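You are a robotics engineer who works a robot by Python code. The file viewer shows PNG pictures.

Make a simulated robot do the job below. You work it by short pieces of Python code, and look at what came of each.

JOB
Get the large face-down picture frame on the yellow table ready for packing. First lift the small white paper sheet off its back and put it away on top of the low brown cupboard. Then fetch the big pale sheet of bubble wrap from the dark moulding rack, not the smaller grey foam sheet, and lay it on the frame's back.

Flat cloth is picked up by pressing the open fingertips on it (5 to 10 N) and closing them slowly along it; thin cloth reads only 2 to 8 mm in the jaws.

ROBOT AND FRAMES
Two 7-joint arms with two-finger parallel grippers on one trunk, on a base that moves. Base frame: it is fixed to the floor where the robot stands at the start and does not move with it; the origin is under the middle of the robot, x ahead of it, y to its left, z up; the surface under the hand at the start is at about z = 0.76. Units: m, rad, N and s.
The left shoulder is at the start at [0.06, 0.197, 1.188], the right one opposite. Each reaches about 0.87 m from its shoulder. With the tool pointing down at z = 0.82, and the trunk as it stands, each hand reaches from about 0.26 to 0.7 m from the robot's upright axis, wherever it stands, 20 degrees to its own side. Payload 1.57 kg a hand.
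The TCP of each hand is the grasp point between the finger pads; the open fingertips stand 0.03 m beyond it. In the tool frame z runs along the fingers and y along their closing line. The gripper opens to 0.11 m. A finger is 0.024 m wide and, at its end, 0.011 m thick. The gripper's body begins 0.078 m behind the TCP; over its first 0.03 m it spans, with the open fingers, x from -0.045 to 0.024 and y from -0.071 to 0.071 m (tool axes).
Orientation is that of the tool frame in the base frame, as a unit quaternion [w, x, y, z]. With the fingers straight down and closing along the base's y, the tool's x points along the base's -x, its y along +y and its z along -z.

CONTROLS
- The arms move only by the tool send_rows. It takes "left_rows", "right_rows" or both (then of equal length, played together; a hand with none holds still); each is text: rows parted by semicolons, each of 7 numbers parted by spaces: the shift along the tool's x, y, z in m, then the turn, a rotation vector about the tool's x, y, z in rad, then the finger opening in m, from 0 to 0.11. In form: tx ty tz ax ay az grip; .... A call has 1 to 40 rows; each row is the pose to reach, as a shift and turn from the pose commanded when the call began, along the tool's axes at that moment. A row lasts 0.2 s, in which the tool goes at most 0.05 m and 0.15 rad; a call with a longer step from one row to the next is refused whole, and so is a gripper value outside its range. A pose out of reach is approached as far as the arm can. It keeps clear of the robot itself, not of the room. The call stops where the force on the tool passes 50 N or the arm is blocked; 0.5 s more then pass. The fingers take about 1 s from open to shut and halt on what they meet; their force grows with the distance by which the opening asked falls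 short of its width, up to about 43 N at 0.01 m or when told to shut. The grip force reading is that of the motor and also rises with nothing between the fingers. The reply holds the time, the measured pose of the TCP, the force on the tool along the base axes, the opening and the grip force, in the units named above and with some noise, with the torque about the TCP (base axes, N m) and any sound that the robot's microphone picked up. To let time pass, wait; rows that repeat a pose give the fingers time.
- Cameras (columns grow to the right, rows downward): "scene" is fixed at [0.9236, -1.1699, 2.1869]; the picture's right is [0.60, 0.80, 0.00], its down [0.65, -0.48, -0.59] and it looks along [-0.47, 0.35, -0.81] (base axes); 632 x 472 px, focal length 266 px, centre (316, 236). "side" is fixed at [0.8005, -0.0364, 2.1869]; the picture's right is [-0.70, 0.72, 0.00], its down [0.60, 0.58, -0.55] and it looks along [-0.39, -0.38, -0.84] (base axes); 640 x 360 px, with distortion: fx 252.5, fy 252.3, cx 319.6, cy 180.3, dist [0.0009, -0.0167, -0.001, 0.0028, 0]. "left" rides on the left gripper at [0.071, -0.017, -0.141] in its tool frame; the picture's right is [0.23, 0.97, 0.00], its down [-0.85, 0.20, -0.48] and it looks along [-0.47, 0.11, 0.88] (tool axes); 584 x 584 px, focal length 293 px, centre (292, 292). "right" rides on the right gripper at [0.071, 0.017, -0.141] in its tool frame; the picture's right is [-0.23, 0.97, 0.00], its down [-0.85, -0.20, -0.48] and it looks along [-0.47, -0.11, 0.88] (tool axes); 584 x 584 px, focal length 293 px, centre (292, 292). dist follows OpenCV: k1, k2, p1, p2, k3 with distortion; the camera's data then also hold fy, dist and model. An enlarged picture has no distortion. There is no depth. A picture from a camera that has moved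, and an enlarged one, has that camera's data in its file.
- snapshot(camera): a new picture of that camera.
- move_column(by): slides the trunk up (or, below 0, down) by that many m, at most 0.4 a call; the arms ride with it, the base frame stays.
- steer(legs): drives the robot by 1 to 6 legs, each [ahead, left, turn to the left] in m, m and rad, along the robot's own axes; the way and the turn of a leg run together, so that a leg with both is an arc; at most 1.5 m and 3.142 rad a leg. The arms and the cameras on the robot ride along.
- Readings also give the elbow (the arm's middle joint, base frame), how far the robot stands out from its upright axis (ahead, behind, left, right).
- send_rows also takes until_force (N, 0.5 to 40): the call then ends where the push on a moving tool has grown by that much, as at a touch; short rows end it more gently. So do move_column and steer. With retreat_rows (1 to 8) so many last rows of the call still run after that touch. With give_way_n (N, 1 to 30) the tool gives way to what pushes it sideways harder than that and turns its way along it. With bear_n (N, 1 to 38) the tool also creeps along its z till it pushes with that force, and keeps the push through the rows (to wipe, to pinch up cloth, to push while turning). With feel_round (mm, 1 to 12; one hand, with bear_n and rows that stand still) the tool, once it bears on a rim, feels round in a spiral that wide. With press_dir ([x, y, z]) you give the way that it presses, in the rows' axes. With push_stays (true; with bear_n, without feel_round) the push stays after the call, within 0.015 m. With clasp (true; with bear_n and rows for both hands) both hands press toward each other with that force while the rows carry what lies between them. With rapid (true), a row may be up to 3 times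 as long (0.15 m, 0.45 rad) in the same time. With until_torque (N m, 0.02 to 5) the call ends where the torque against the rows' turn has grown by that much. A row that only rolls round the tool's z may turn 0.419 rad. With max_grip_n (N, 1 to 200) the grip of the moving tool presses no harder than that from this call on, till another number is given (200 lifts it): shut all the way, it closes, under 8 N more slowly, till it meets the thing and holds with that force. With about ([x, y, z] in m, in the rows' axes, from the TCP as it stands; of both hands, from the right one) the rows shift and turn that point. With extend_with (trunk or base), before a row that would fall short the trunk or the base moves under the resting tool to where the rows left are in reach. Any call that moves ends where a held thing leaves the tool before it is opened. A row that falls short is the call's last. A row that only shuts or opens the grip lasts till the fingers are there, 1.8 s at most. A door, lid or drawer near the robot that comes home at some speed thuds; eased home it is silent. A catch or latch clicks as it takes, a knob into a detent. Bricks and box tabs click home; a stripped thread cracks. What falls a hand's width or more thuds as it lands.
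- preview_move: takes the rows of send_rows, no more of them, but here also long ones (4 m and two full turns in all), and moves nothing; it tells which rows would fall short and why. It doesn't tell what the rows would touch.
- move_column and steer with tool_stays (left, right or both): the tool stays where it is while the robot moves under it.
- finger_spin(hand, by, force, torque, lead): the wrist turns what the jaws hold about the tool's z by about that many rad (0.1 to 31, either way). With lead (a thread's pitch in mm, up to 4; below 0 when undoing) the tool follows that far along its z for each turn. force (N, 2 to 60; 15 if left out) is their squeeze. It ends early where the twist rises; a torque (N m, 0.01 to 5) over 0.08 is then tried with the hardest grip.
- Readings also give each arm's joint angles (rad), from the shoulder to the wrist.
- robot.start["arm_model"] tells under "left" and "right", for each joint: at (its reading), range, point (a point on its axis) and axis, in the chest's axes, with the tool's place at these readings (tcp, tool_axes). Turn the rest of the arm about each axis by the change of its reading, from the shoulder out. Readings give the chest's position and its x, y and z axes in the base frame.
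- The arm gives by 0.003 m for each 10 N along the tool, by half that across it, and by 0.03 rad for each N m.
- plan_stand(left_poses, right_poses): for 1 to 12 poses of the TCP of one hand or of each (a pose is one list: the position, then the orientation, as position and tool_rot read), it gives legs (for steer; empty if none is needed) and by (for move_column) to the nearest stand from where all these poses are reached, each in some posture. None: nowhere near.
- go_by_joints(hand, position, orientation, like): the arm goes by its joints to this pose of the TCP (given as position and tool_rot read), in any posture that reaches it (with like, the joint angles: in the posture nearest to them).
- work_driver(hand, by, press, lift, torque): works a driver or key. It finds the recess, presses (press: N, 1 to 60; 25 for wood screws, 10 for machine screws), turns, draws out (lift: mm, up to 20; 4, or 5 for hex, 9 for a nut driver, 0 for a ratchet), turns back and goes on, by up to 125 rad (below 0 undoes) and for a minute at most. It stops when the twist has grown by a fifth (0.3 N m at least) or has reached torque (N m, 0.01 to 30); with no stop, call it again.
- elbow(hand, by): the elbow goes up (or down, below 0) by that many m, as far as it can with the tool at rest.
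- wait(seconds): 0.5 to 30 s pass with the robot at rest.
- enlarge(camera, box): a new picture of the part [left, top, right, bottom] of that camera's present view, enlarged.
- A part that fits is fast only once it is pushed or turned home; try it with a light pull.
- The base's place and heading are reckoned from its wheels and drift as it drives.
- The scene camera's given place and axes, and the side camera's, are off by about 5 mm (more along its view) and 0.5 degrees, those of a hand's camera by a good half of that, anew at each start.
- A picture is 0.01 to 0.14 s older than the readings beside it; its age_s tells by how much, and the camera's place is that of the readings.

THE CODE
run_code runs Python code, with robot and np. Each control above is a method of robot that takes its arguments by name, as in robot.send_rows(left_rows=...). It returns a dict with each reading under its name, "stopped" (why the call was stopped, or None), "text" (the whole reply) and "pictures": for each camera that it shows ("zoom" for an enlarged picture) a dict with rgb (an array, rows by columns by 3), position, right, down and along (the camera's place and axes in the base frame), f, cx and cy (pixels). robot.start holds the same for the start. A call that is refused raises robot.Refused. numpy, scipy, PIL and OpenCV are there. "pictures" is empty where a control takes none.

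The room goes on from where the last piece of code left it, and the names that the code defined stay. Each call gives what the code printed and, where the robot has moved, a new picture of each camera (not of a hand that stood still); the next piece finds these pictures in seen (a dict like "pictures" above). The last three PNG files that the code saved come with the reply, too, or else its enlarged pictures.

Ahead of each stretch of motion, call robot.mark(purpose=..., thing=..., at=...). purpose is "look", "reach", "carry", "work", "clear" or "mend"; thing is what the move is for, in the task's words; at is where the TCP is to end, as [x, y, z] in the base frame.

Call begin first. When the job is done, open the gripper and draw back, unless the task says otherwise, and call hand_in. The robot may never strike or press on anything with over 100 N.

Request:
begin()

```text
The code runs in /workdir/runs/start0.
t: 0.0
left_position: [0.5638, 0.2018, 0.9661]
left_tool_rot: [-0.001, 0.0, 1.0, 0.0]
left_force: [0.0, 0.5, -0.5]
left_moment: [-0.01, 0.01, 0.0]
left_width: 0.1101
left_grip_force: 0.1
left_joint angles: [-0.007, 0.777, -0.024, 1.503, 0.023, 0.862, -0.026]
left_elbow: [0.3037, 0.1957, 1.3824]
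right_position: [0.4105, -0.1847, 0.9905]
right_tool_rot: [-0.001, 0.0, 1.0, 0.0]
right_force: [1.4, 0.0, 0.0]
right_moment: [0.0, 0.0, -0.02]
right_width: 0.11
right_grip_force: 0.1
right_joint angles: [-0.11, 0.353, -0.084, 2.175, 0.049, 0.616, -0.009]
right_elbow: [0.2022, -0.1841, 1.4671]
trunk travel left (down, up): [-0.683, 0.307]
robot x, y, heading: [-0.0032, -0.0004, -0.002]
stands out: [0.609, 0.289, 0.273, 0.271]
chest position: [0.0025, 0.0001, 1.1867]
chest axes: [[1.0, 0.0, -0.0024], [0.0, 1.0, 0.0], [0.0024, 0.0, 1.0]]
at 0 s; pictures: scene, right, left, side
```

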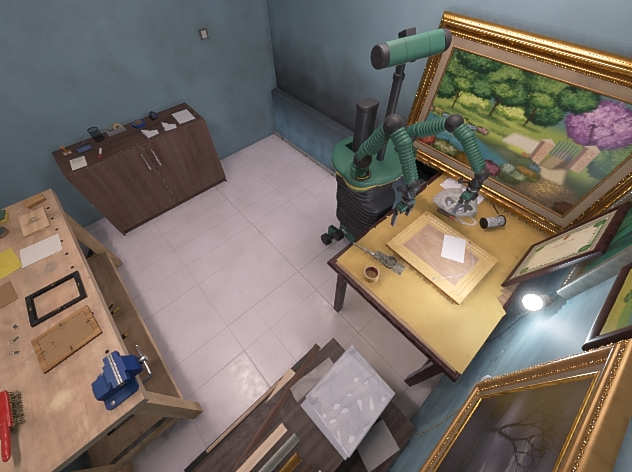

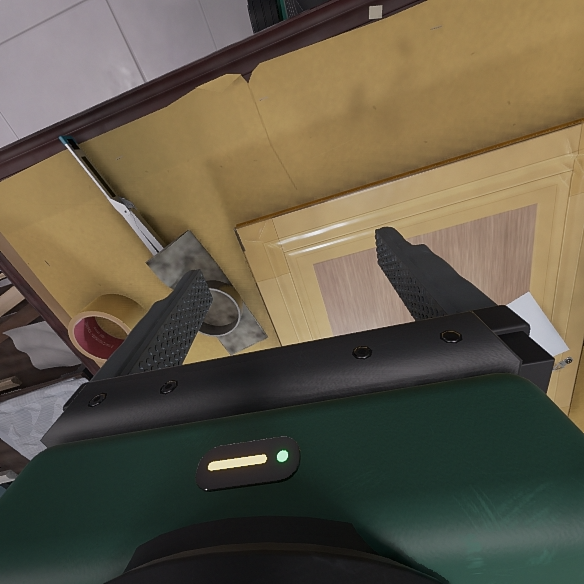

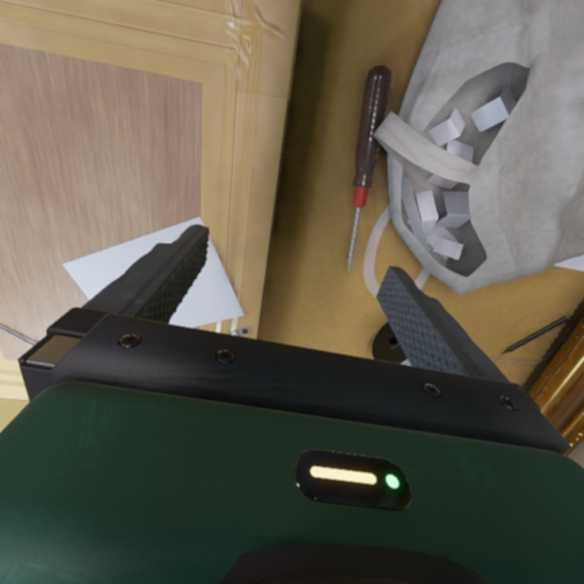

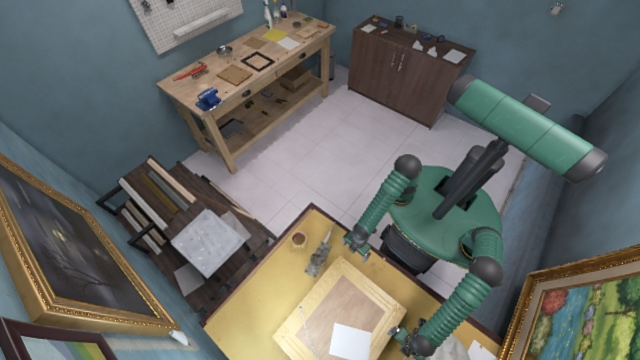

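```python
from PIL import Image
print(robot.start.keys())
for k,v in robot.start['pictures'].items():
    print(k,{a:(b if a!='rgb' else b.shape) for a,b in v.items()})
print(robot.start['arm_model'])
z1=robot.enlarge(camera='scene',box=[370,180,520,320])
z2=robot.enlarge(camera='scene',box=[270,330,430,472])
z3=robot.enlarge(camera='scene',box=[40,80,240,240])
print(z1['text'])
```

```text
dict_keys(['stopped', 'text', 't', 'left_position', 'left_tool_rot', 'left_force', 'left_moment', 'left_width', 'left_grip_force', 'left_joint angles', 'left_elbow', 'right_position', 'right_tool_rot', 'right_force', 'right_moment', 'right_width', 'right_grip_force', 'right_joint angles', 'right_elbow', 'trunk travel left (down, up)', 'robot x, y, heading', 'stands out', 'chest position', 'chest axes', 'pictures', 'arm_model'])
scene {'position': array([ 0.9236, -1.1699,  2.1869]), 'right': array([0.5972, 0.8021, 0.    ]), 'down': array([ 0.649 , -0.4832, -0.5877]), 'along': array([-0.4714,  0.351 , -0.8091]), 'f': 266.0, 'cx': 316.0, 'cy': 236.0, 'age_s': 0.047, 'rgb': (472, 632, 3)}
right {'position': array([ 0.3389, -0.1682,  1.1307]), 'right': array([ 2.268e-01,  9.739e-01, -6.000e-04]), 'down': array([ 0.8553, -0.1989,  0.4785]), 'along': array([ 0.4659, -0.1091, -0.878 ]), 'f': 292.9, 'cx': 292.0, 'cy': 292.0, 'age_s': 0.024, 'rgb': (584, 584, 3)}
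left {'position': array([0.492 , 0.1869, 1.1061]), 'right': array([-2.274e-01,  9.738e-01,  5.000e-04]), 'down': array([0.8558, 0.1996, 0.4772]), 'along': array([ 0.4646,  0.1089, -0.8788]), 'f': 292.9, 'cx': 292.0, 'cy': 292.0, 'age_s': 0.04, 'rgb': (584, 584, 3)}
side {'position': array([ 0.8005, -0.0364,  2.1869]), 'right': array([-0.6989,  0.7152,  0.    ]), 'down': array([ 0.5979,  0.5843, -0.5488]), 'along': array([-0.3925, -0.3836, -0.836 ]), 'f': 252.5, 'cx': 319.6, 'cy': 180.3, 'fy': 252.3, 'dist': array([ 0.0009, -0.0167, -0.001 ,  0.0028,  0.    ]), 'model': 'radial', 'age_s': 0.026, 'rgb': (360, 640, 3)}
{'left': {'at': [-0.00646, 0.77632, -0.02461, 1.50255, 0.02269, 0.86167, -0.02583], 'range': [[-2.25147, 2.25147], [-0.31416, 2.70526], [-2.56563, 2.56563], [0.03491, 2.56563], [-2.86234, 2.86234], [-2.00713, 2.00713], [-3.00197, 3.00197]], 'point': [[0.0574, 0.1972, -0.0989], [0.0571, 0.1972, 0.0011], [0.1223, 0.1968, 0.0677], [0.2996, 0.1965, 0.1984], [0.398, 0.1982, 0.1613], [0.5581, 0.2024, 0.0249], [0.5584, 0.2024, -0.0451]], 'axis': [[-0.0024, 0.0, 1.0], [0.0064, 1.0, 0.0], [-0.6989, 0.0045, -0.7152], [-0.0112, 0.9998, 0.0172], [-0.7611, -0.0196, 0.6484], [-0.0259, 0.9997, -0.0001], [-0.0038, 0.0, 1.0]], 'slides': [False, False, False, False, False, False, False], 'tcp': [0.559, 0.2024, -0.2181], 'tool_axes': [[-1.0, 0.0, -0.0038], [0.0, 1.0, 0.0], [0.0038, 0.0, -1.0]]}, 'right': {'at': [-0.10978, 0.35238, -0.0829, 2.17416, 0.04939, 0.61523, -0.00838], 'range': [[-2.25147, 2.25147], [-0.31416, 2.70526], [-2.56563, 2.56563], [0.03491, 2.56563], [-2.86234, 2.86234], [-2.00713, 2.00713], [-3.00197, 3.00197]], 'point': [[0.0574, -0.1972, -0.0989], [0.0571, -0.1972, 0.0011], [0.0889, -0.1937, 0.0886], [0.1964, -0.1847, 0.2807], [0.2827, -0.1837, 0.2207], [0.4048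, -0.1848, 0.0493], [0.405, -0.1848, -0.0207]], 'axis': [[0.0024, 0.0, -1.0], [-0.1095, 0.994, -0.0003], [0.3409, 0.0378, 0.9394], [-0.0318, 0.9991, -0.0287], [0.5803, -0.0049, -0.8144], [0.0084, 1.0, 0.0], [0.0038, -0.0001, -1.0]], 'slides': [False, False, False, False, False, False, False], 'tcp': [0.4057, -0.1848, -0.1936], 'tool_axes': [[-1.0, 0.0, -0.0038], [0.0, 1.0, -0.0001], [0.0038, -0.0001, -1.0]]}}
3.37 times; it has an f, cx and cy of its own
at 0 s; pictures: 002_zoom.png, 003_zoom.png, 004_zoom.png
```

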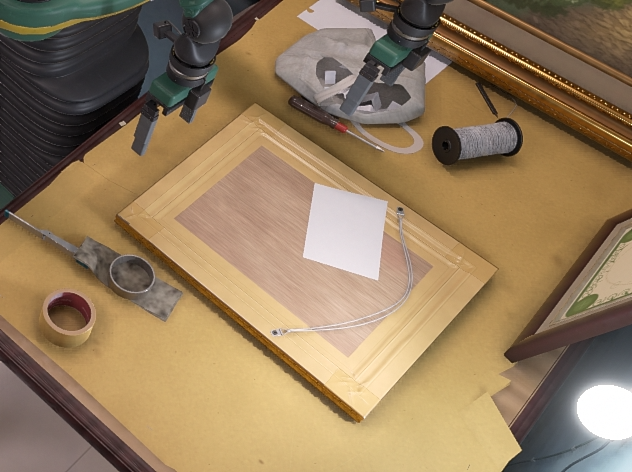

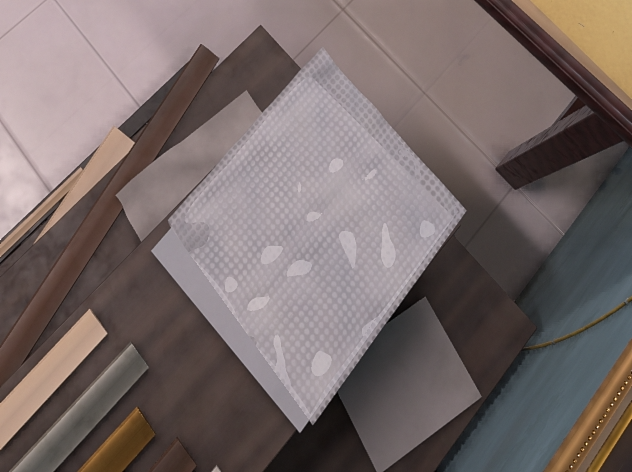

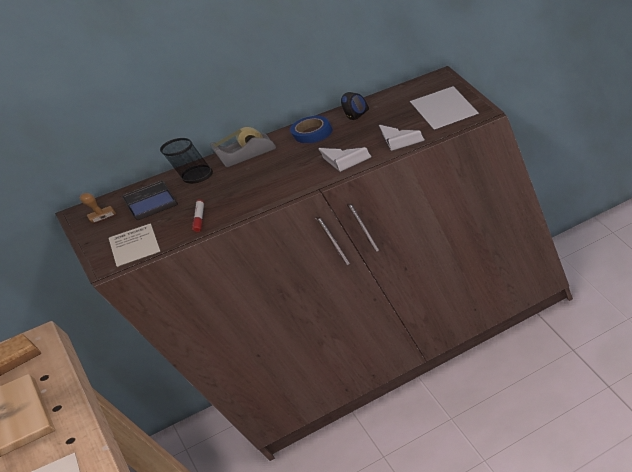

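```python
s1=robot.enlarge(camera='side',box=[250,240,463,360])
s2=robot.enlarge(camera='side',box=[100,160,330,320])
s3=robot.enlarge(camera='side',box=[330,0,500,130])
for z in (z1,z2,z3,s1,s2,s3):
    print({a:(b if a!='rgb' else b.shape) for a,b in z['pictures']['zoom'].items()})
```

```text
{'position': array([ 0.9236, -1.1699,  2.1869]), 'right': array([0.5972, 0.8021, 0.    ]), 'down': array([ 0.649 , -0.4832, -0.5877]), 'along': array([-0.4714,  0.351 , -0.8091]), 'f': 896.9, 'cx': -118.9, 'cy': 188.8, 'age_s': 0.047, 'rgb': (472, 632, 3)}
{'position': array([ 0.9236, -1.1699,  2.1869]), 'right': array([0.5972, 0.8021, 0.    ]), 'down': array([ 0.649 , -0.4832, -0.5877]), 'along': array([-0.4714,  0.351 , -0.8091]), 'f': 884.2, 'cx': 203.0, 'cy': -312.5, 'age_s': 0.047, 'rgb': (472, 632, 3)}
{'position': array([ 0.9236, -1.1699,  2.1869]), 'right': array([0.5972, 0.8021, 0.    ]), 'down': array([ 0.649 , -0.4832, -0.5877]), 'along': array([-0.4714,  0.351 , -0.8091]), 'f': 784.8, 'cx': 835.2, 'cy': 460.2, 'age_s': 0.047, 'rgb': (472, 632, 3)}
{'position': array([ 0.8005, -0.0364,  2.1869]), 'right': array([-0.6989,  0.7152,  0.    ]), 'down': array([ 0.5979,  0.5843, -0.5488]), 'along': array([-0.3925, -0.3836, -0.836 ]), 'f': 741.2, 'cx': 212.0, 'cy': -175.3, 'age_s': 0.026, 'rgb': (358, 640, 3)}
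{'position': array([ 0.8005, -0.0364,  2.1869]), 'right': array([-0.6989,  0.7152,  0.    ]), 'down': array([ 0.5979,  0.5843, -0.5488]), 'along': array([-0.3925, -0.3836, -0.836 ]), 'f': 550.8, 'cx': 555.4, 'cy': 44.5, 'age_s': 0.026, 'rgb': (358, 640, 3)}
{'position': array([ 0.8005, -0.0364,  2.1869]), 'right': array([-0.6989,  0.7152,  0.    ]), 'down': array([ 0.5979,  0.5843, -0.5488]), 'along': array([-0.3925, -0.3836, -0.836 ]), 'f': 685.1, 'cx': 59.6, 'cy': 494.4, 'age_s': 0.026, 'rgb': (358, 640, 3)}
at 0 s; pictures: 005_zoom.png, 006_zoom.png, 007_zoom.png
```

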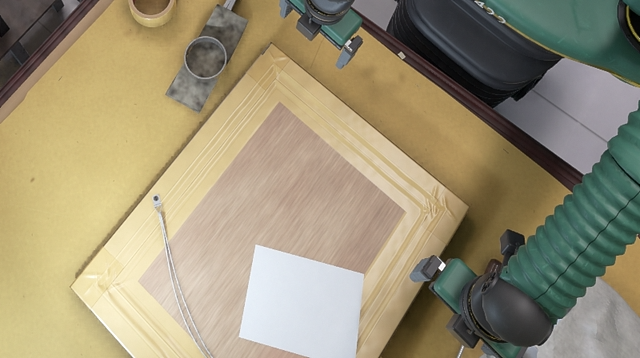

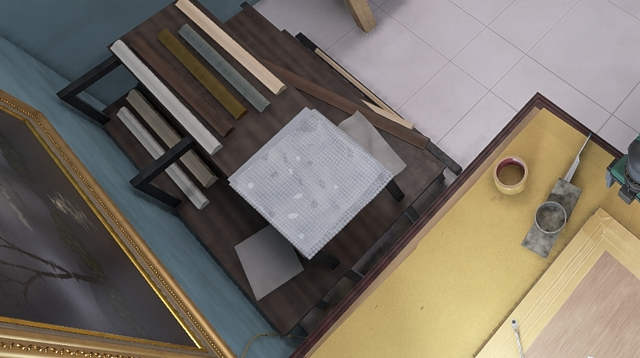

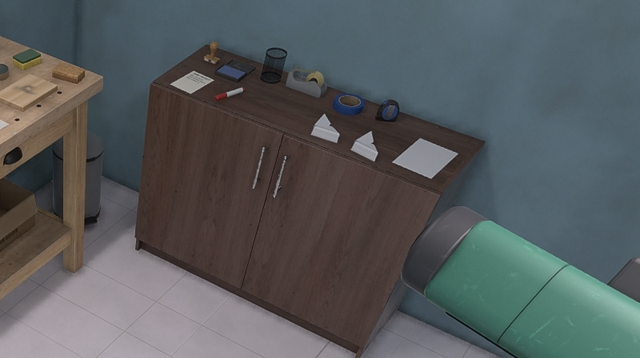

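```python
import cv2
from scipy.spatial.transform import Rotation as R
def P(z): 
    return z['pictures']['zoom'] if 'pictures' in z else z
def ray(c,uv):
    c=P(c)
    fy=c.get('fy',c['f'])
    x=(uv[0]-c['cx'])/c['f']; y=(uv[1]-c['cy'])/fy
    if 'dist' in c:
        K=np.array([[c['f'],0,c['cx']],[0,fy,c['cy']],[0,0,1]])
        x,y=cv2.undistortPoints(np.array([[uv]],float),K,np.array(c['dist']))[0,0]
    d=np.array(c['right'])*x+np.array(c['down'])*y+np.array(c['along'])
    return np.array(c['position']),d/np.linalg.norm(d)
def onz(c,uv,z):
    o,d=ray(c,uv); return o+d*(z-o[2])/d[2]
def tri(*pairs):
    A=np.zeros((3,3));b=np.zeros(3);rs=[]
    for c,uv in pairs:
        o,d=ray(c,uv);M=np.eye(3)-np.outer(d,d);A+=M;b+=M@o;rs.append((o,M))
    p=np.linalg.solve(A,b)
    return p.round(4),round(max(np.linalg.norm(M@(p-o)) for o,M in rs),4)
def proj(c,p):
    c=P(c);v=np.array(p)-c['position']
    zz=v@c['along'];return np.array([c['cx']+c['f']*(v@c['right'])/zz,c['cy']+c.get('fy',c['f'])*(v@c['down'])/zz])
print('frame')
for a,b in [((115,216),(272,44)),((254,103),(467,206)),((362,419),(71,287))]:
    print(tri((z1,a),(s1,b)))
print('paper')
for a,b in [((315,183),(364,273)),((303,258),(255,245)),((378,279),(238,337))]:
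    print(tri((z1,a),(s1,b)))
print('wrap')
for a,b in [((325,48),(393,176)),((466,211),(309,259)),((312,425),(229,178)),((168,220),(316,109))]:
    print(tri((z2,a),(s2,b)))
print('cup')
for a,b in [((56,213),(208,44)),((93,285),(150,83)),((506,114),(441,193)),((447,66),(486,141)),((410,101),(420,138)),((435,128),(392,162)),((479,113),(432,179)),((453,86),(458,154))]:
    print(tri((z3,a),(s3,b)))
a1=robot.enlarge(camera='scene',box=[420,220,490,275])
a2=robot.enlarge(camera='side',box=[310,305,400,360])
a3=robot.enlarge(camera='left',box=[30,170,290,400])
```

```text
frame
(array([ 0.4223, -0.2496,  0.7922]), np.float64(0.002))
(array([0.4019, 0.164 , 0.8127]), np.float64(0.0011))
(array([ 0.9401, -0.2191,  0.7964]), np.float64(0.0058))
paper
(array([0.5993, 0.1015, 0.8074]), np.float64(0.0045))
(array([ 0.6913, -0.049 ,  0.8007]), np.float64(0.0044))
(array([0.8002, 0.0154, 0.8084]), np.float64(0.0039))
wrap
(array([ 0.7335, -0.7742,  0.6176]), np.float64(0.0039))
(array([ 1.0396, -0.755 ,  0.6014]), np.float64(0.008))
(array([ 1.0837, -1.1145,  0.6177]), np.float64(0.0133))
(array([ 0.775 , -1.1323,  0.6094]), np.float64(0.0073))
cup
(array([-1.9404, -1.8311,  0.7876]), np.float64(0.0082))
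(array([-1.5029, -1.7853,  0.7992]), np.float64(0.0044))
(array([-1.6146, -0.5973,  0.8075]), np.float64(0.0042))
(array([-2.0397, -0.6364,  0.7989]), np.float64(0.005))
(array([-1.883 , -0.8167,  0.8033]), np.float64(0.0041))
(array([-1.6653, -0.8092,  0.809 ]), np.float64(0.0025))
(array([-1.6833, -0.6621,  0.8002]), np.float64(0.0032))
(array([-1.8886, -0.6696,  0.8019]), np.float64(0.0025))
at 0 s; pictures: 008_zoom.png, 009_zoom.png, 010_zoom.png
```

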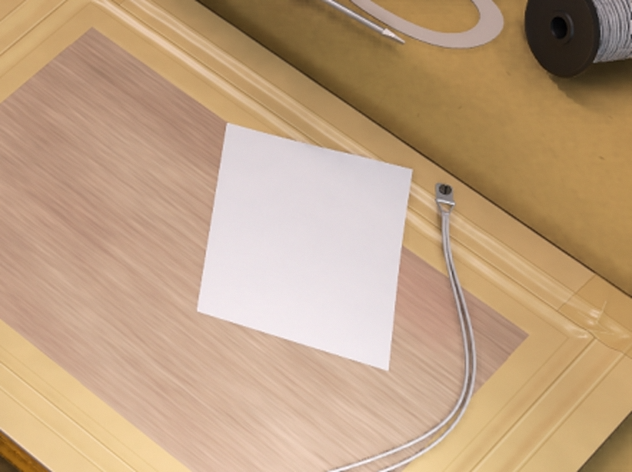

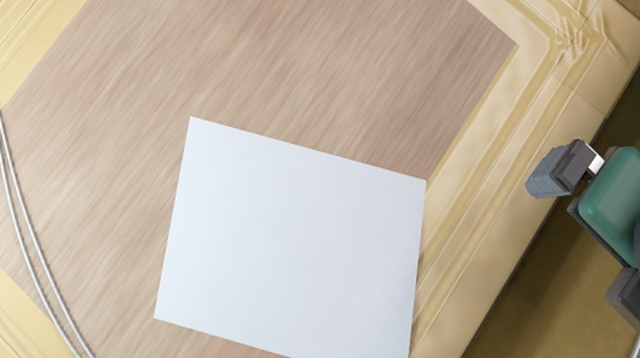

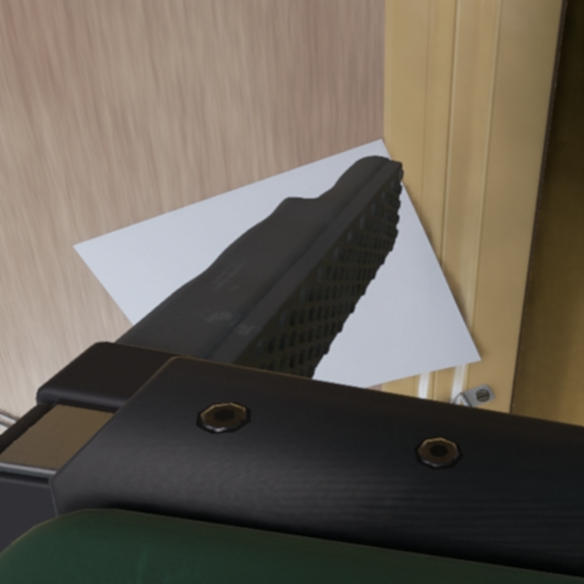

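```python
print(tri((a1,(227,122)),(a2,(426,181)),(a3,(382,139))))
print(tri((a1,(197,311)),(a2,(190,116)),(a3,(73,246))))
print(tri((a1,(388,370)),(a2,(154,318))))
print(tri((a1,(412,169)),(a3,(481,359))))
for z in (0.79,0.8,0.81):
    print(z,[onz(a1,u,z).round(3) for u in [(227,122),(197,311),(388,370),(412,169)]])
    print(z,[onz(a2,u,z).round(3) for u in [(426,181),(190,116),(154,318)]])
    print(z,[onz(a3,u,z).round(3) for u in [(382,139),(73,246),(481,359)]])
b1=robot.enlarge(camera='scene',box=[290,335,410,460])
b2=robot.enlarge(camera='side',box=[155,200,265,290])
b3=robot.enlarge(camera='right',box=[0,250,140,500])
```

```text
(array([0.5954, 0.1083, 0.7944]), np.float64(0.0066))
(array([ 0.6878, -0.0447,  0.7913]), np.float64(0.0068))
(array([0.8004, 0.0173, 0.8037]), np.float64(0.0049))
(array([0.7066, 0.1779, 0.7982]), np.float64(0.0067))
0.79 [array([0.599, 0.118, 0.79 ]), array([ 0.693, -0.038,  0.79 ]), array([0.804, 0.03 , 0.79 ]), array([0.71 , 0.193, 0.79 ])]
0.79 [array([0.594, 0.104, 0.79 ]), array([ 0.685, -0.049,  0.79 ]), array([0.795, 0.017, 0.79 ])]
0.79 [array([0.592, 0.109, 0.79 ]), array([ 0.684, -0.043,  0.79 ]), array([0.706, 0.174, 0.79 ])]
0.8 [array([0.602, 0.108, 0.8  ]), array([ 0.694, -0.047,  0.8  ]), array([0.805, 0.021, 0.8  ]), array([0.711, 0.183, 0.8  ])]
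0.8 [array([0.595, 0.103, 0.8  ]), array([ 0.686, -0.049,  0.8  ]), array([0.795, 0.017, 0.8  ])]
0.8 [array([0.589, 0.111, 0.8  ]), array([ 0.678, -0.036,  0.8  ]), array([0.699, 0.174, 0.8  ])]
0.81 [array([0.604, 0.099, 0.81 ]), array([ 0.696, -0.055,  0.81 ]), array([0.806, 0.012, 0.81 ]), array([0.713, 0.173, 0.81 ])]
0.81 [array([0.597, 0.102, 0.81 ]), array([ 0.687, -0.049,  0.81 ]), array([0.796, 0.017, 0.81 ])]
0.81 [array([0.586, 0.114, 0.81 ]), array([ 0.672, -0.029,  0.81 ]), array([0.692, 0.175, 0.81 ])]
at 0 s; pictures: 011_zoom.png, 012_zoom.png, 013_zoom.png
```

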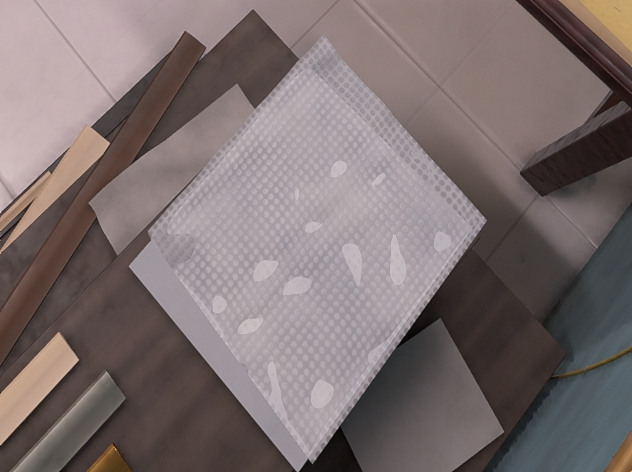

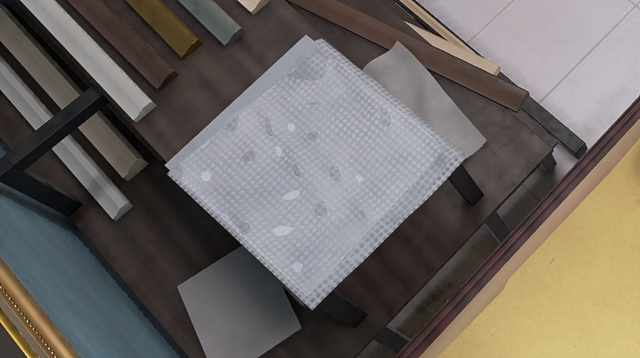

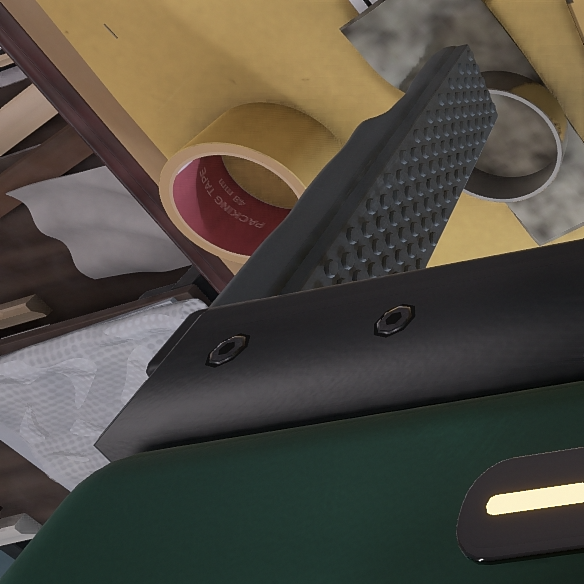

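```python
c1=robot.enlarge(camera='scene',box=[325,335,405,405])
c2=robot.enlarge(camera='side',box=[185,220,275,290])
c3=robot.enlarge(camera='scene',box=[150,240,470,472])
```

```text
at 0 s; pictures: 014_zoom.png, 015_zoom.png, 016_zoom.png
```

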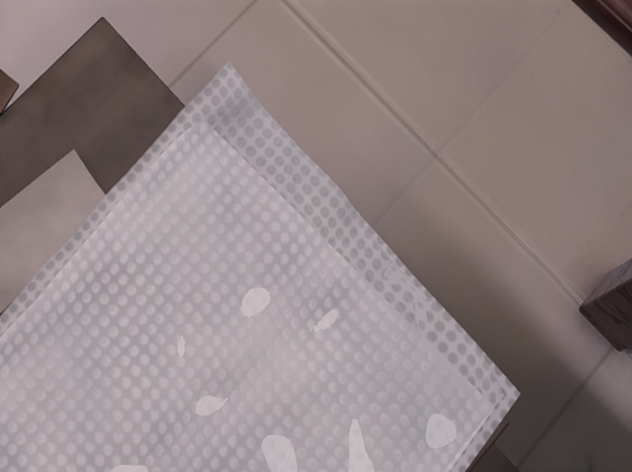

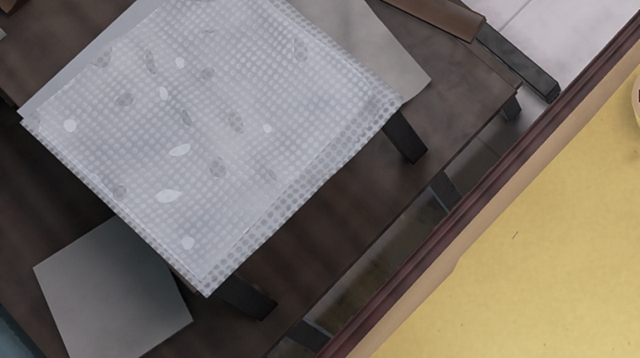

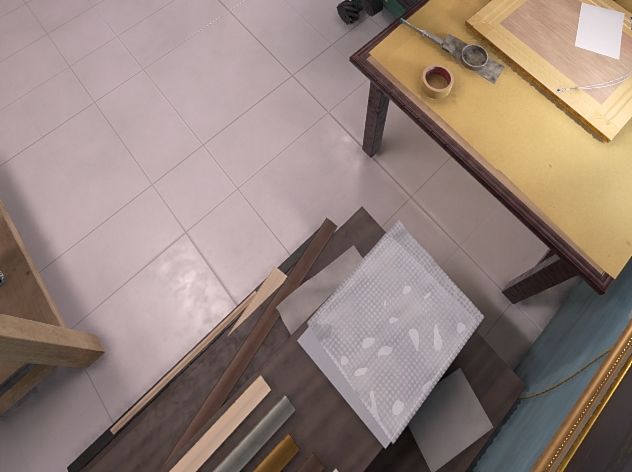

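```python
S=robot.start['pictures']
def ortho(c,z,xr,yr,res=0.005,grid=0.5):
    c=P(c)
    xs=np.arange(xr[1],xr[0],-res); ys=np.arange(yr[1],yr[0],-res)
    X,Y=np.meshgrid(xs,ys,indexing='ij')
    v=np.stack([X,Y,np.full_like(X,z)],-1)-c['position']
    zz=v@c['along']; x=(v@c['right'])/zz; y=(v@c['down'])/zz
    if 'dist' in c:
        k1,k2,p1,p2,k3=c['dist']; r2=x*x+y*y; bad=r2>3
        f=1+k1*r2+k2*r2**2
        x,y=x*f+2*p1*x*y+p2*(r2+2*x*x), y*f+p1*(r2+2*y*y)+2*p2*x*y
        x[bad]=99
    u=c['cx']+c['f']*x; w=c['cy']+c.get('fy',c['f'])*y; u[zz<=0]=-9
    im=cv2.remap(c['rgb'],u.astype('f'),w.astype('f'),cv2.INTER_CUBIC).copy()
    for g in np.arange(np.ceil(xr[0]/grid)*grid,xr[1],grid):
        r=int((xr[1]-g)/res); cv2.line(im,(0,r),(im.shape[1],r),(0,255,255),1); cv2.putText(im,'x%.2f'%g,(2,r-2),0,0.4,(255,255,0),1)
    for g in np.arange(np.ceil(yr[0]/grid)*grid,yr[1],grid):
        r=int((yr[1]-g)/res); cv2.line(im,(r,0),(r,im.shape[0]),(0,255,255),1); cv2.putText(im,'y%.2f'%g,(r+2,12),0,0.4,(255,255,0),1)
    return im
Image.fromarray(np.hstack([ortho(S['scene'],0,(-2.3,1.6),(-2.6,1.0),.006),ortho(S['side'],0,(-2.3,1.6),(-2.6,1.0),.006)])).save('o0.png')
Image.fromarray(np.hstack([ortho(S['scene'],0.76,(-2.3,1.6),(-2.6,1.0),.006),ortho(S['side'],0.76,(-2.3,1.6),(-2.6,1.0),.006)])).save('o1.png')
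d1=robot.enlarge(camera='scene',box=[45,95,215,185]); d2=robot.enlarge(camera='side',box=[345,5,485,75])
Image.fromarray(np.vstack([ortho(d1,0.8,(-2.15,-1.4),(-1.9,-0.5),.0015,.1),ortho(d2,0.8,(-2.15,-1.4),(-1.9,-0.5),.0015,.1)])).save('o2.png')
```

```text
at 0 s; pictures: o0.png, o1.png, o2.png
```

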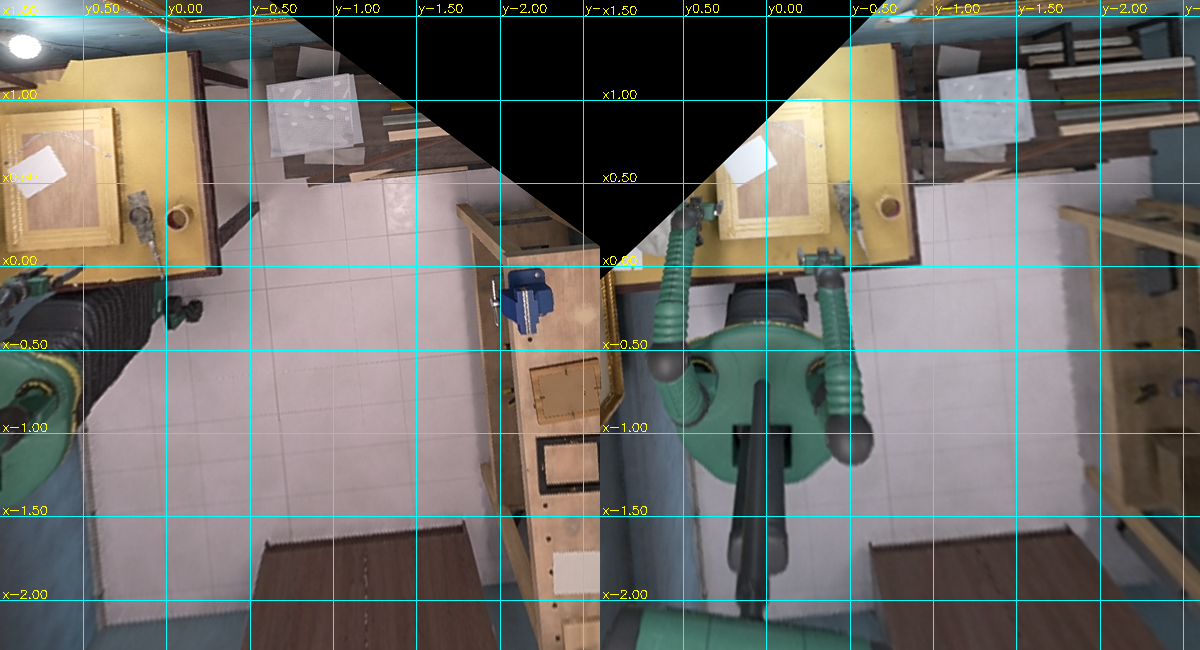

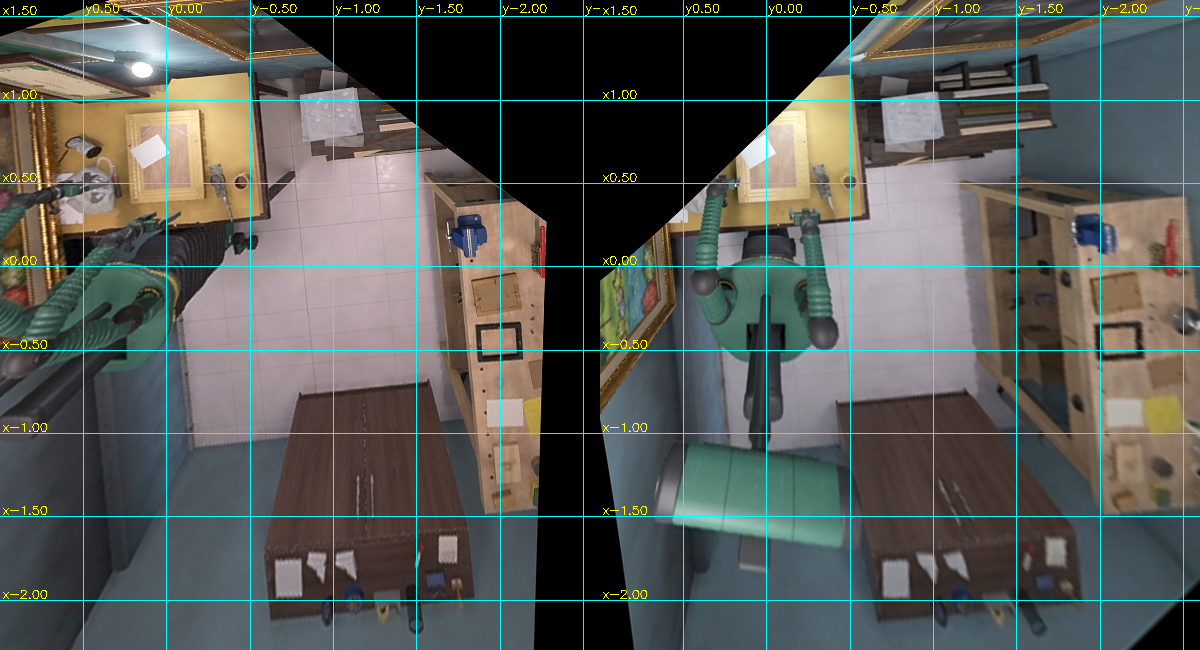

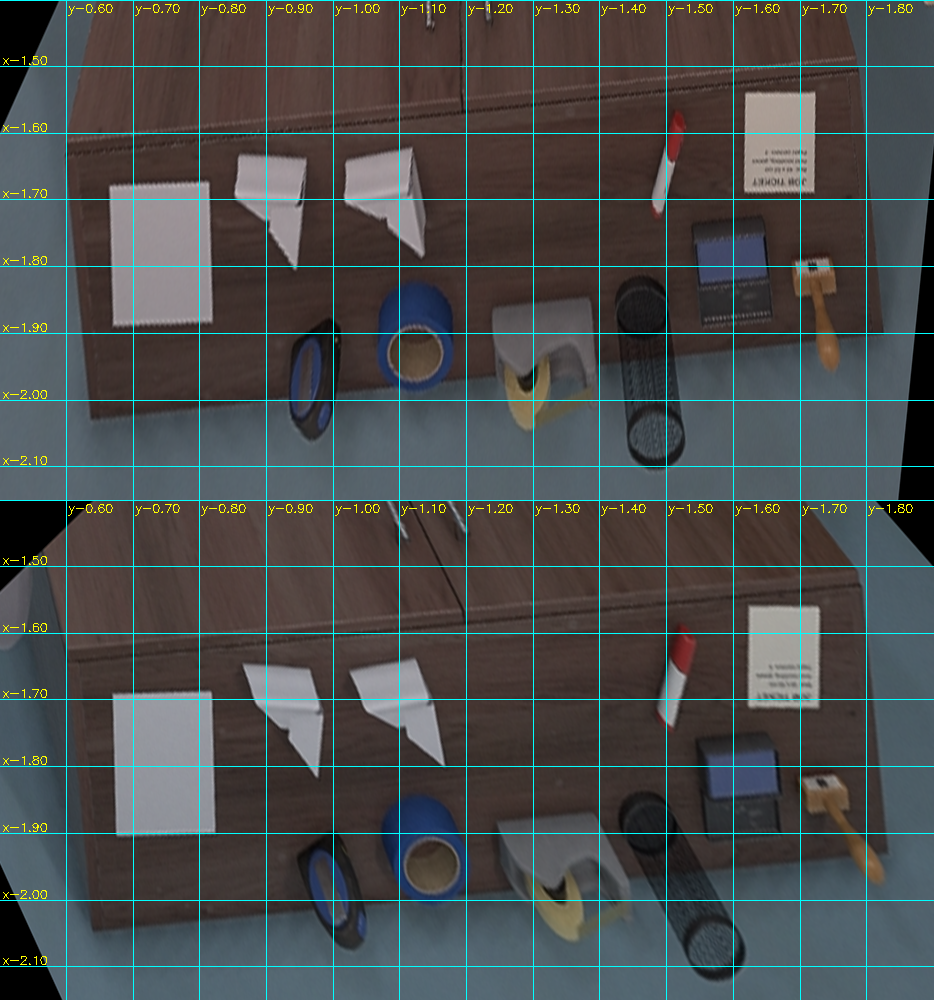

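```python
def q2R(q): return R.from_quat([q[1],q[2],q[3],q[0]])
def R2q(r):
    x,y,z,w=r.as_quat(); return [w,x,y,z]
DOWN=q2R([0,0,1,0])
def ori(yaw,lean=0): # yaw about base z; lean>0: fingers point outward (ahead)
    return R.from_euler('z',yaw)*R.from_euler('y',-lean)*DOWN
def rel(p0,r0,p,r,g):
    t=r0.inv().apply(np.array(p)-p0); a=(r0.inv()*r).as_rotvec()
    return ' '.join('%.5f'%v for v in [*t,*a,g])
st=robot.start
p0=np.array(st['left_position']); r0=q2R(st['left_tool_rot'])
for p,l in [((0.697,0.064,0.825),0),((0.697,0.064,0.825),0.25),((0.67,0.06,0.825),0),((0.67,0.06,0.825),0.15),((0.655,0.07,0.825),0.1)]:
    print(p,l,robot.preview_move(left_rows=rel(p0,r0,p,ori(np.radians(31),l),0.07))['text'])
print(robot.plan_stand(left_poses=[[0.697,0.064,0.825,*R2q(ori(np.radians(31)))]])['text'])
e1=robot.enlarge(camera='scene',box=[300,130,450,270]); e2=robot.enlarge(camera='side',box=[350,190,500,300]); e3=robot.enlarge(camera='right',box=[200,0,440,130])
```

```text
(0.697, 0.064, 0.825) 0 left hand would fall short: row 1 (row 1: the arm is stretched; short by 0.047 m and 0.105 rad; no clear posture reaches the last pose from here; it does with the base 0.1 m ahead and 0.0 to the left; it does with the tool turned by [-0.122, -0.506, 0.0] rad about the base axes; with extend_with the robot looks for a place from which the rows are in reach)
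(0.697, 0.064, 0.825) 0.25 every row is in reach
(0.67, 0.06, 0.825) 0 left hand would fall short: row 1 (row 1: the arm is stretched; short by 0.015 m and 0.035 rad; the last pose is in reach with the trunk moved by -0.1 m; with extend_with the robot looks for a place from which the rows are in reach)
(0.67, 0.06, 0.825) 0.15 every row is in reach
(0.655, 0.07, 0.825) 0.1 every row is in reach
legs: [[0.3, -0.075, 0.0]]
by: 0.2
at 0 s; pictures: scene, side, 025_zoom.png, 026_zoom.png, 027_zoom.png
```

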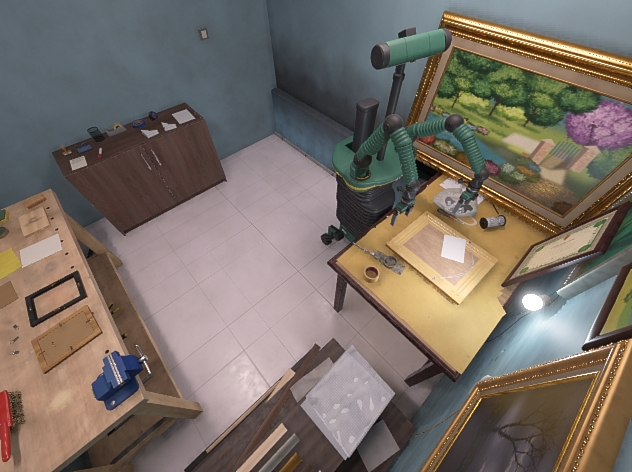

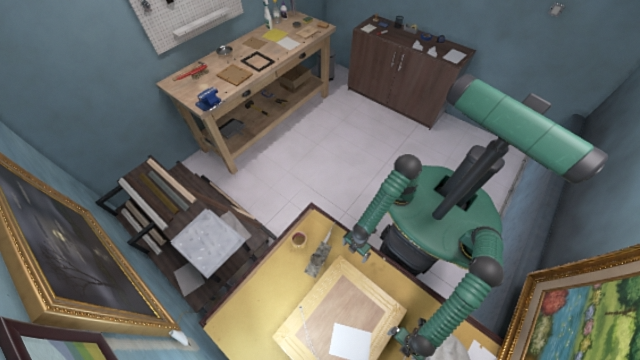

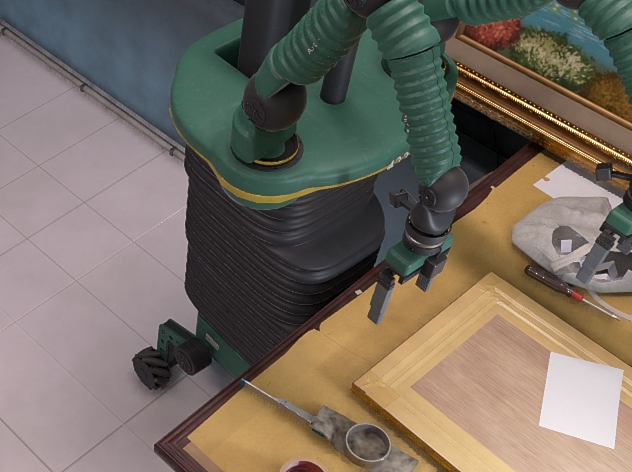

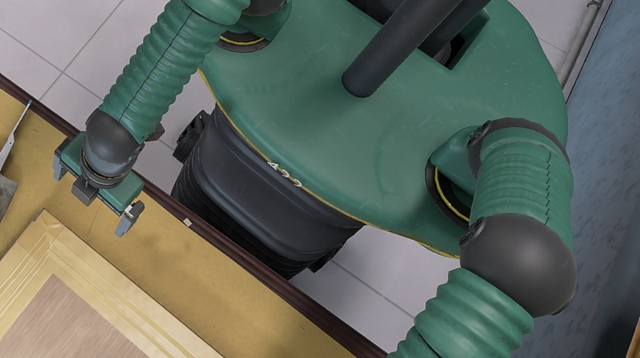

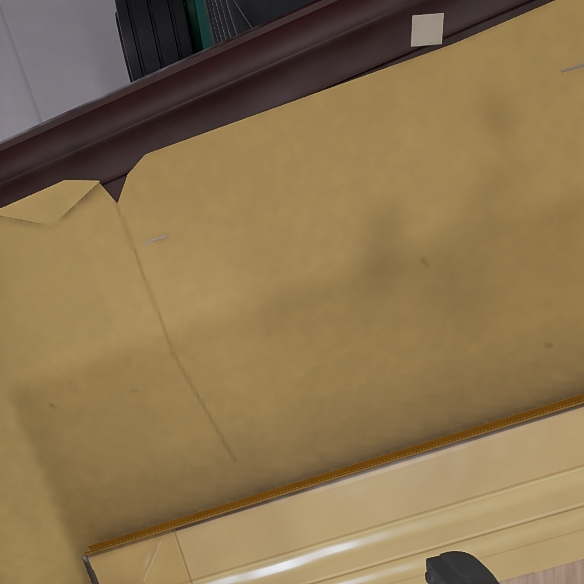

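```python
from scipy.spatial.transform import Slerp
from scipy.interpolate import PchipInterpolator
last=robot.start
def pose(h): return np.array(last[h+'_position']),q2R(last[h+'_tool_rot'])
def brief(r):
    ks=['stopped','t','left_position','left_tool_rot','left_force','left_width','left_grip_force','right_position','right_tool_rot','right_force','right_width','right_grip_force','robot x, y, heading','chest position','stands out']
    print({k:r.get(k) for k in ks})
def path(h,wps,g0,g1,n):
    # smooth path through waypoints [(p,r)], eased at both ends
    p0,r0=pose(h)
    ps=np.array([p0]+[w[0] for w in wps],float); rs=R.concatenate([r0]+[w[1] for w in wps])
    d=np.maximum(np.linalg.norm(np.diff(ps,axis=0),axis=1),np.array([(rs[i].inv()*rs[i+1]).magnitude() for i in range(len(wps))])/3)+1e-6
    s=np.r_[0,np.cumsum(d)]/d.sum(); s[-1]=1
    f=PchipInterpolator(s,ps); sl=Slerp(s,rs)
    u=np.arange(1,n+1)/n; u=np.clip(0.4*u+0.6*(3*u*u-2*u**3),0,1)
    return ';'.join(rel(p0,r0,f(x),sl(x),g0+(g1-g0)*x) for x in u)
def send(**k):
    global last
    last=robot.send_rows(**k); print(last['text']); return last
rp=ori(np.radians(31),0.16)
tip=np.array([0.677,0.061,0.795])
tcp=tip-0.03*rp.apply([0,0,1])
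pre=tcp-0.025*rp.apply([0,0,1])
rows=path('left',[(pre+[-0.012,0.01,0.04],rp),(pre,rp)],0.11,0.07,10)
p0,r0=pose('left')
print(robot.preview_move(left_rows=rows+';'+rel(p0,r0,tcp+0.012*rp.apply([0,0,1]),rp,0.07))['text'])
print(tcp,pre)
```

```text
every row is in reach
[0.67290313 0.05853835 0.82461682] [0.66948907 0.05648698 0.8492975 ]
at 0 s; pictures: scene, side
```

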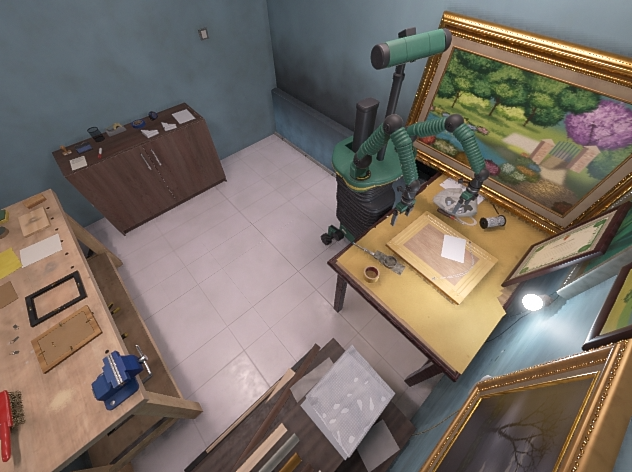

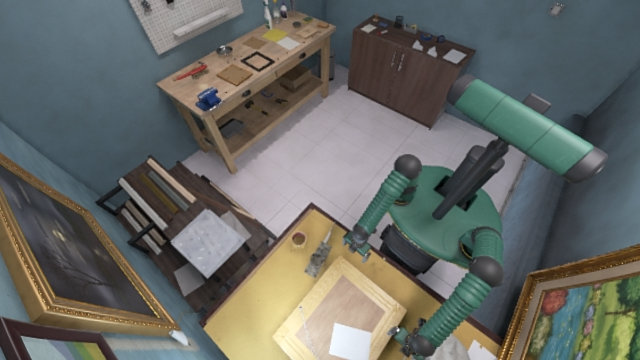

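```python
robot.mark(purpose='reach',thing='small white paper sheet',at=tcp.tolist())
send(left_rows=rows);
```

```text
t: 3.3
left_position: [0.6688, 0.0572, 0.8506]
left_tool_rot: [0.08, -0.269, 0.96, 0.021]
left_force: [0.4, 0.0, 0.4]
left_moment: [0.01, 0.02, 0.01]
left_width: 0.069
left_grip_force: 0.1
left_joint angles: [-0.347, 1.353, -0.204, 0.77, 0.098, 0.913, 0.805]
left_elbow: [0.3529, 0.0997, 1.2197]
right_position: [0.4108, -0.1859, 0.9915]
right_tool_rot: [-0.001, 0.0, 1.0, 0.0]
right_force: [-0.6, 0.9, -0.1]
right_moment: [-0.02, -0.01, 0.01]
right_width: 0.11
right_grip_force: 0.1
right_joint angles: [-0.11, 0.351, -0.084, 2.175, 0.049, 0.616, -0.009]
right_elbow: [0.2, -0.1825, 1.4683]
left joints allow a turn about the tool's z of: [4.014, -1.92]
trunk travel left (down, up): [-0.683, 0.307]
robot x, y, heading: [-0.0032, -0.0004, -0.002]
stands out: [0.708, 0.289, 0.282, 0.272]
chest position: [0.0032, -0.0005, 1.1873]
chest axes: [[1.0, 0.0, -0.0026], [0.0, 1.0, 0.0007], [0.0026, -0.0007, 1.0]]
at 3 s; pictures: scene, left, side
```

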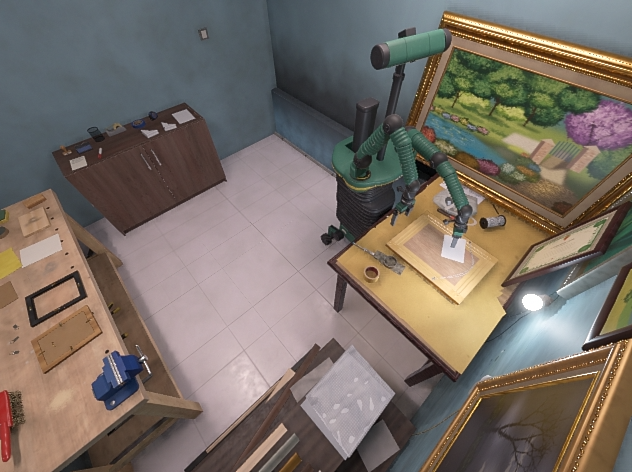

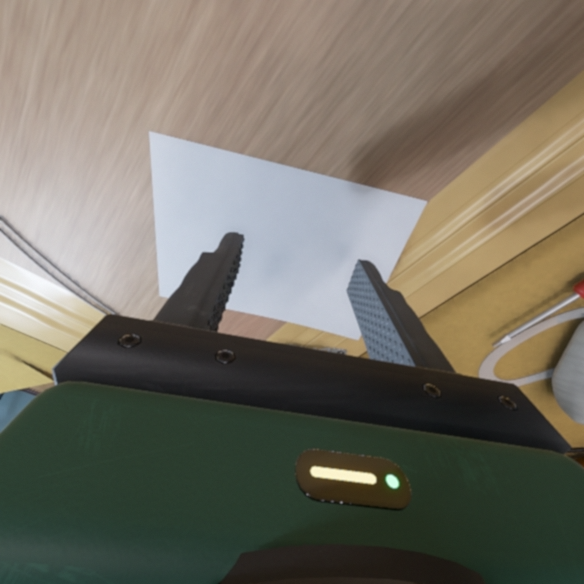

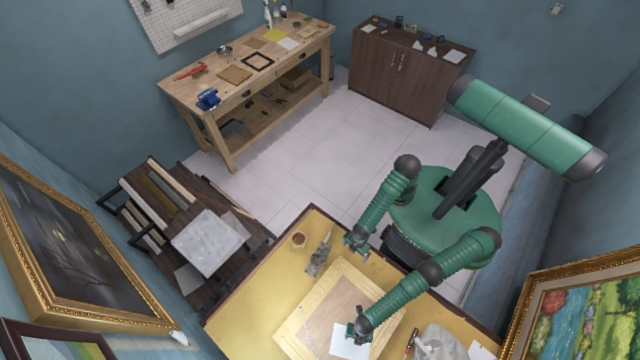

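```python
L=seen['left']
print(tri((L,(149,131)),(a3,(73,246))),tri((L,(427,201)),(a3,(382,139))))
send(left_rows=';'.join('0 0 %.4f 0 0 0 0.07'%z for z in np.arange(1,11)*0.004),until_force=3);
```

```text
(array([ 0.6867, -0.0482,  0.7834]), np.float64(0.0016)) (array([0.5922, 0.1067, 0.7844]), np.float64(0.0016))
t: 6.0
left_position: [0.6725, 0.0599, 0.815]
left_tool_rot: [0.079, -0.268, 0.96, 0.021]
left_force: [-0.3, 0.5, 0.2]
left_moment: [0.01, 0.0, 0.03]
left_width: 0.069
left_grip_force: 0.1
left_joint angles: [-0.328, 1.484, -0.202, 0.621, 0.098, 0.93, 0.813]
left_elbow: [0.3583, 0.1048, 1.1811]
right_position: [0.4109, -0.186, 0.9914]
right_tool_rot: [-0.001, 0.0, 1.0, 0.0]
right_force: [-0.5, 0.5, -0.3]
right_moment: [0.01, -0.01, 0.01]
right_width: 0.11
right_grip_force: 0.1
right_joint angles: [-0.11, 0.351, -0.084, 2.175, 0.049, 0.618, -0.009]
right_elbow: [0.2, -0.1825, 1.4683]
left joints allow a turn about the tool's z of: [4.014, -2.269]
trunk travel left (down, up): [-0.683, 0.307]
robot x, y, heading: [-0.0032, -0.0004, -0.002]
stands out: [0.712, 0.289, 0.281, 0.272]
chest position: [0.0032, -0.0006, 1.1873]
chest axes: [[1.0, 0.0, -0.0026], [0.0, 1.0, 0.0007], [0.0026, -0.0007, 1.0]]
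stopped in row 10 (left hand): the force on the tool changed by as much as was asked; the commanded pose now lies on the row's line, as far along as the tool got
at 6 s; pictures: scene, left, side
```

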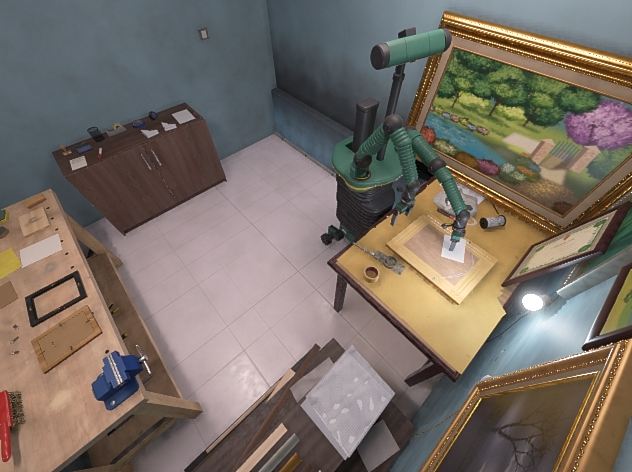

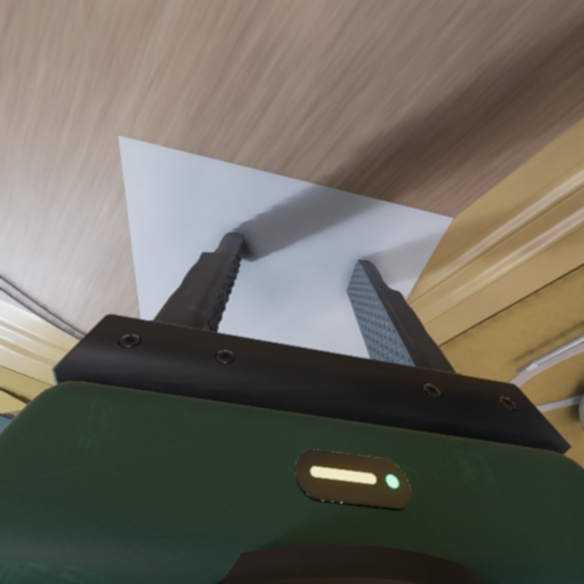

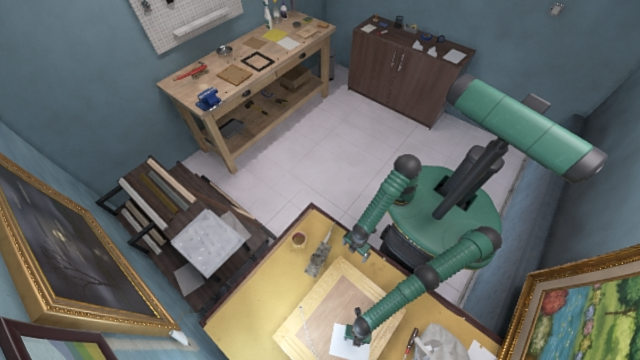

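```python
robot.mark(purpose='reach',thing='small white paper sheet',at=[0.6725,0.06,0.814])
gs=[0.07]*4+list(np.linspace(0.07,0,15)[1:])+[0]
send(left_rows=';'.join('0 0 0 0 0 0 %.4f'%g for g in gs),bear_n=7);
robot.enlarge(camera='scene',box=[415,210,495,275]);
```

```text
t: 31.6
left_position: [0.6758, 0.0602, 0.8151]
left_tool_rot: [0.078, -0.265, 0.961, 0.019]
left_force: [0.0, -0.6, 7.0]
left_mean force: [-0.34, -0.11, 6.94]
left_moment: [-0.02, 0.02, -0.01]
left_width: 0.0066
left_grip_force: 5.2
left_joint angles: [-0.318, 1.506, -0.197, 0.574, 0.098, 0.953, 0.803]
left_elbow: [0.359, 0.1062, 1.1767]
right_position: [0.4103, -0.1861, 0.9918]
right_tool_rot: [-0.001, 0.0, 1.0, 0.0]
right_force: [0.2, -0.7, -0.1]
right_mean force: [0.03, 0.0, -0.03]
right_moment: [-0.03, 0.01, 0.02]
right_width: 0.11
right_grip_force: 0.0
right_joint angles: [-0.11, 0.353, -0.084, 2.173, 0.049, 0.618, -0.009]
right_elbow: [0.2005, -0.1859, 1.4696]
left joints allow a turn about the tool's z of: [4.014, -2.269]
trunk travel left (down, up): [-0.683, 0.307]
robot x, y, heading: [-0.0032, -0.0004, -0.002]
stands out: [0.714, 0.289, 0.281, 0.272]
chest position: [0.0017, -0.0011, 1.1871]
chest axes: [[1.0, 0.0, -0.0016], [0.0, 1.0, 0.0009], [0.0016, -0.0009, 1.0]]
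at 32 s; pictures: scene, left, side, 036_zoom.png
```

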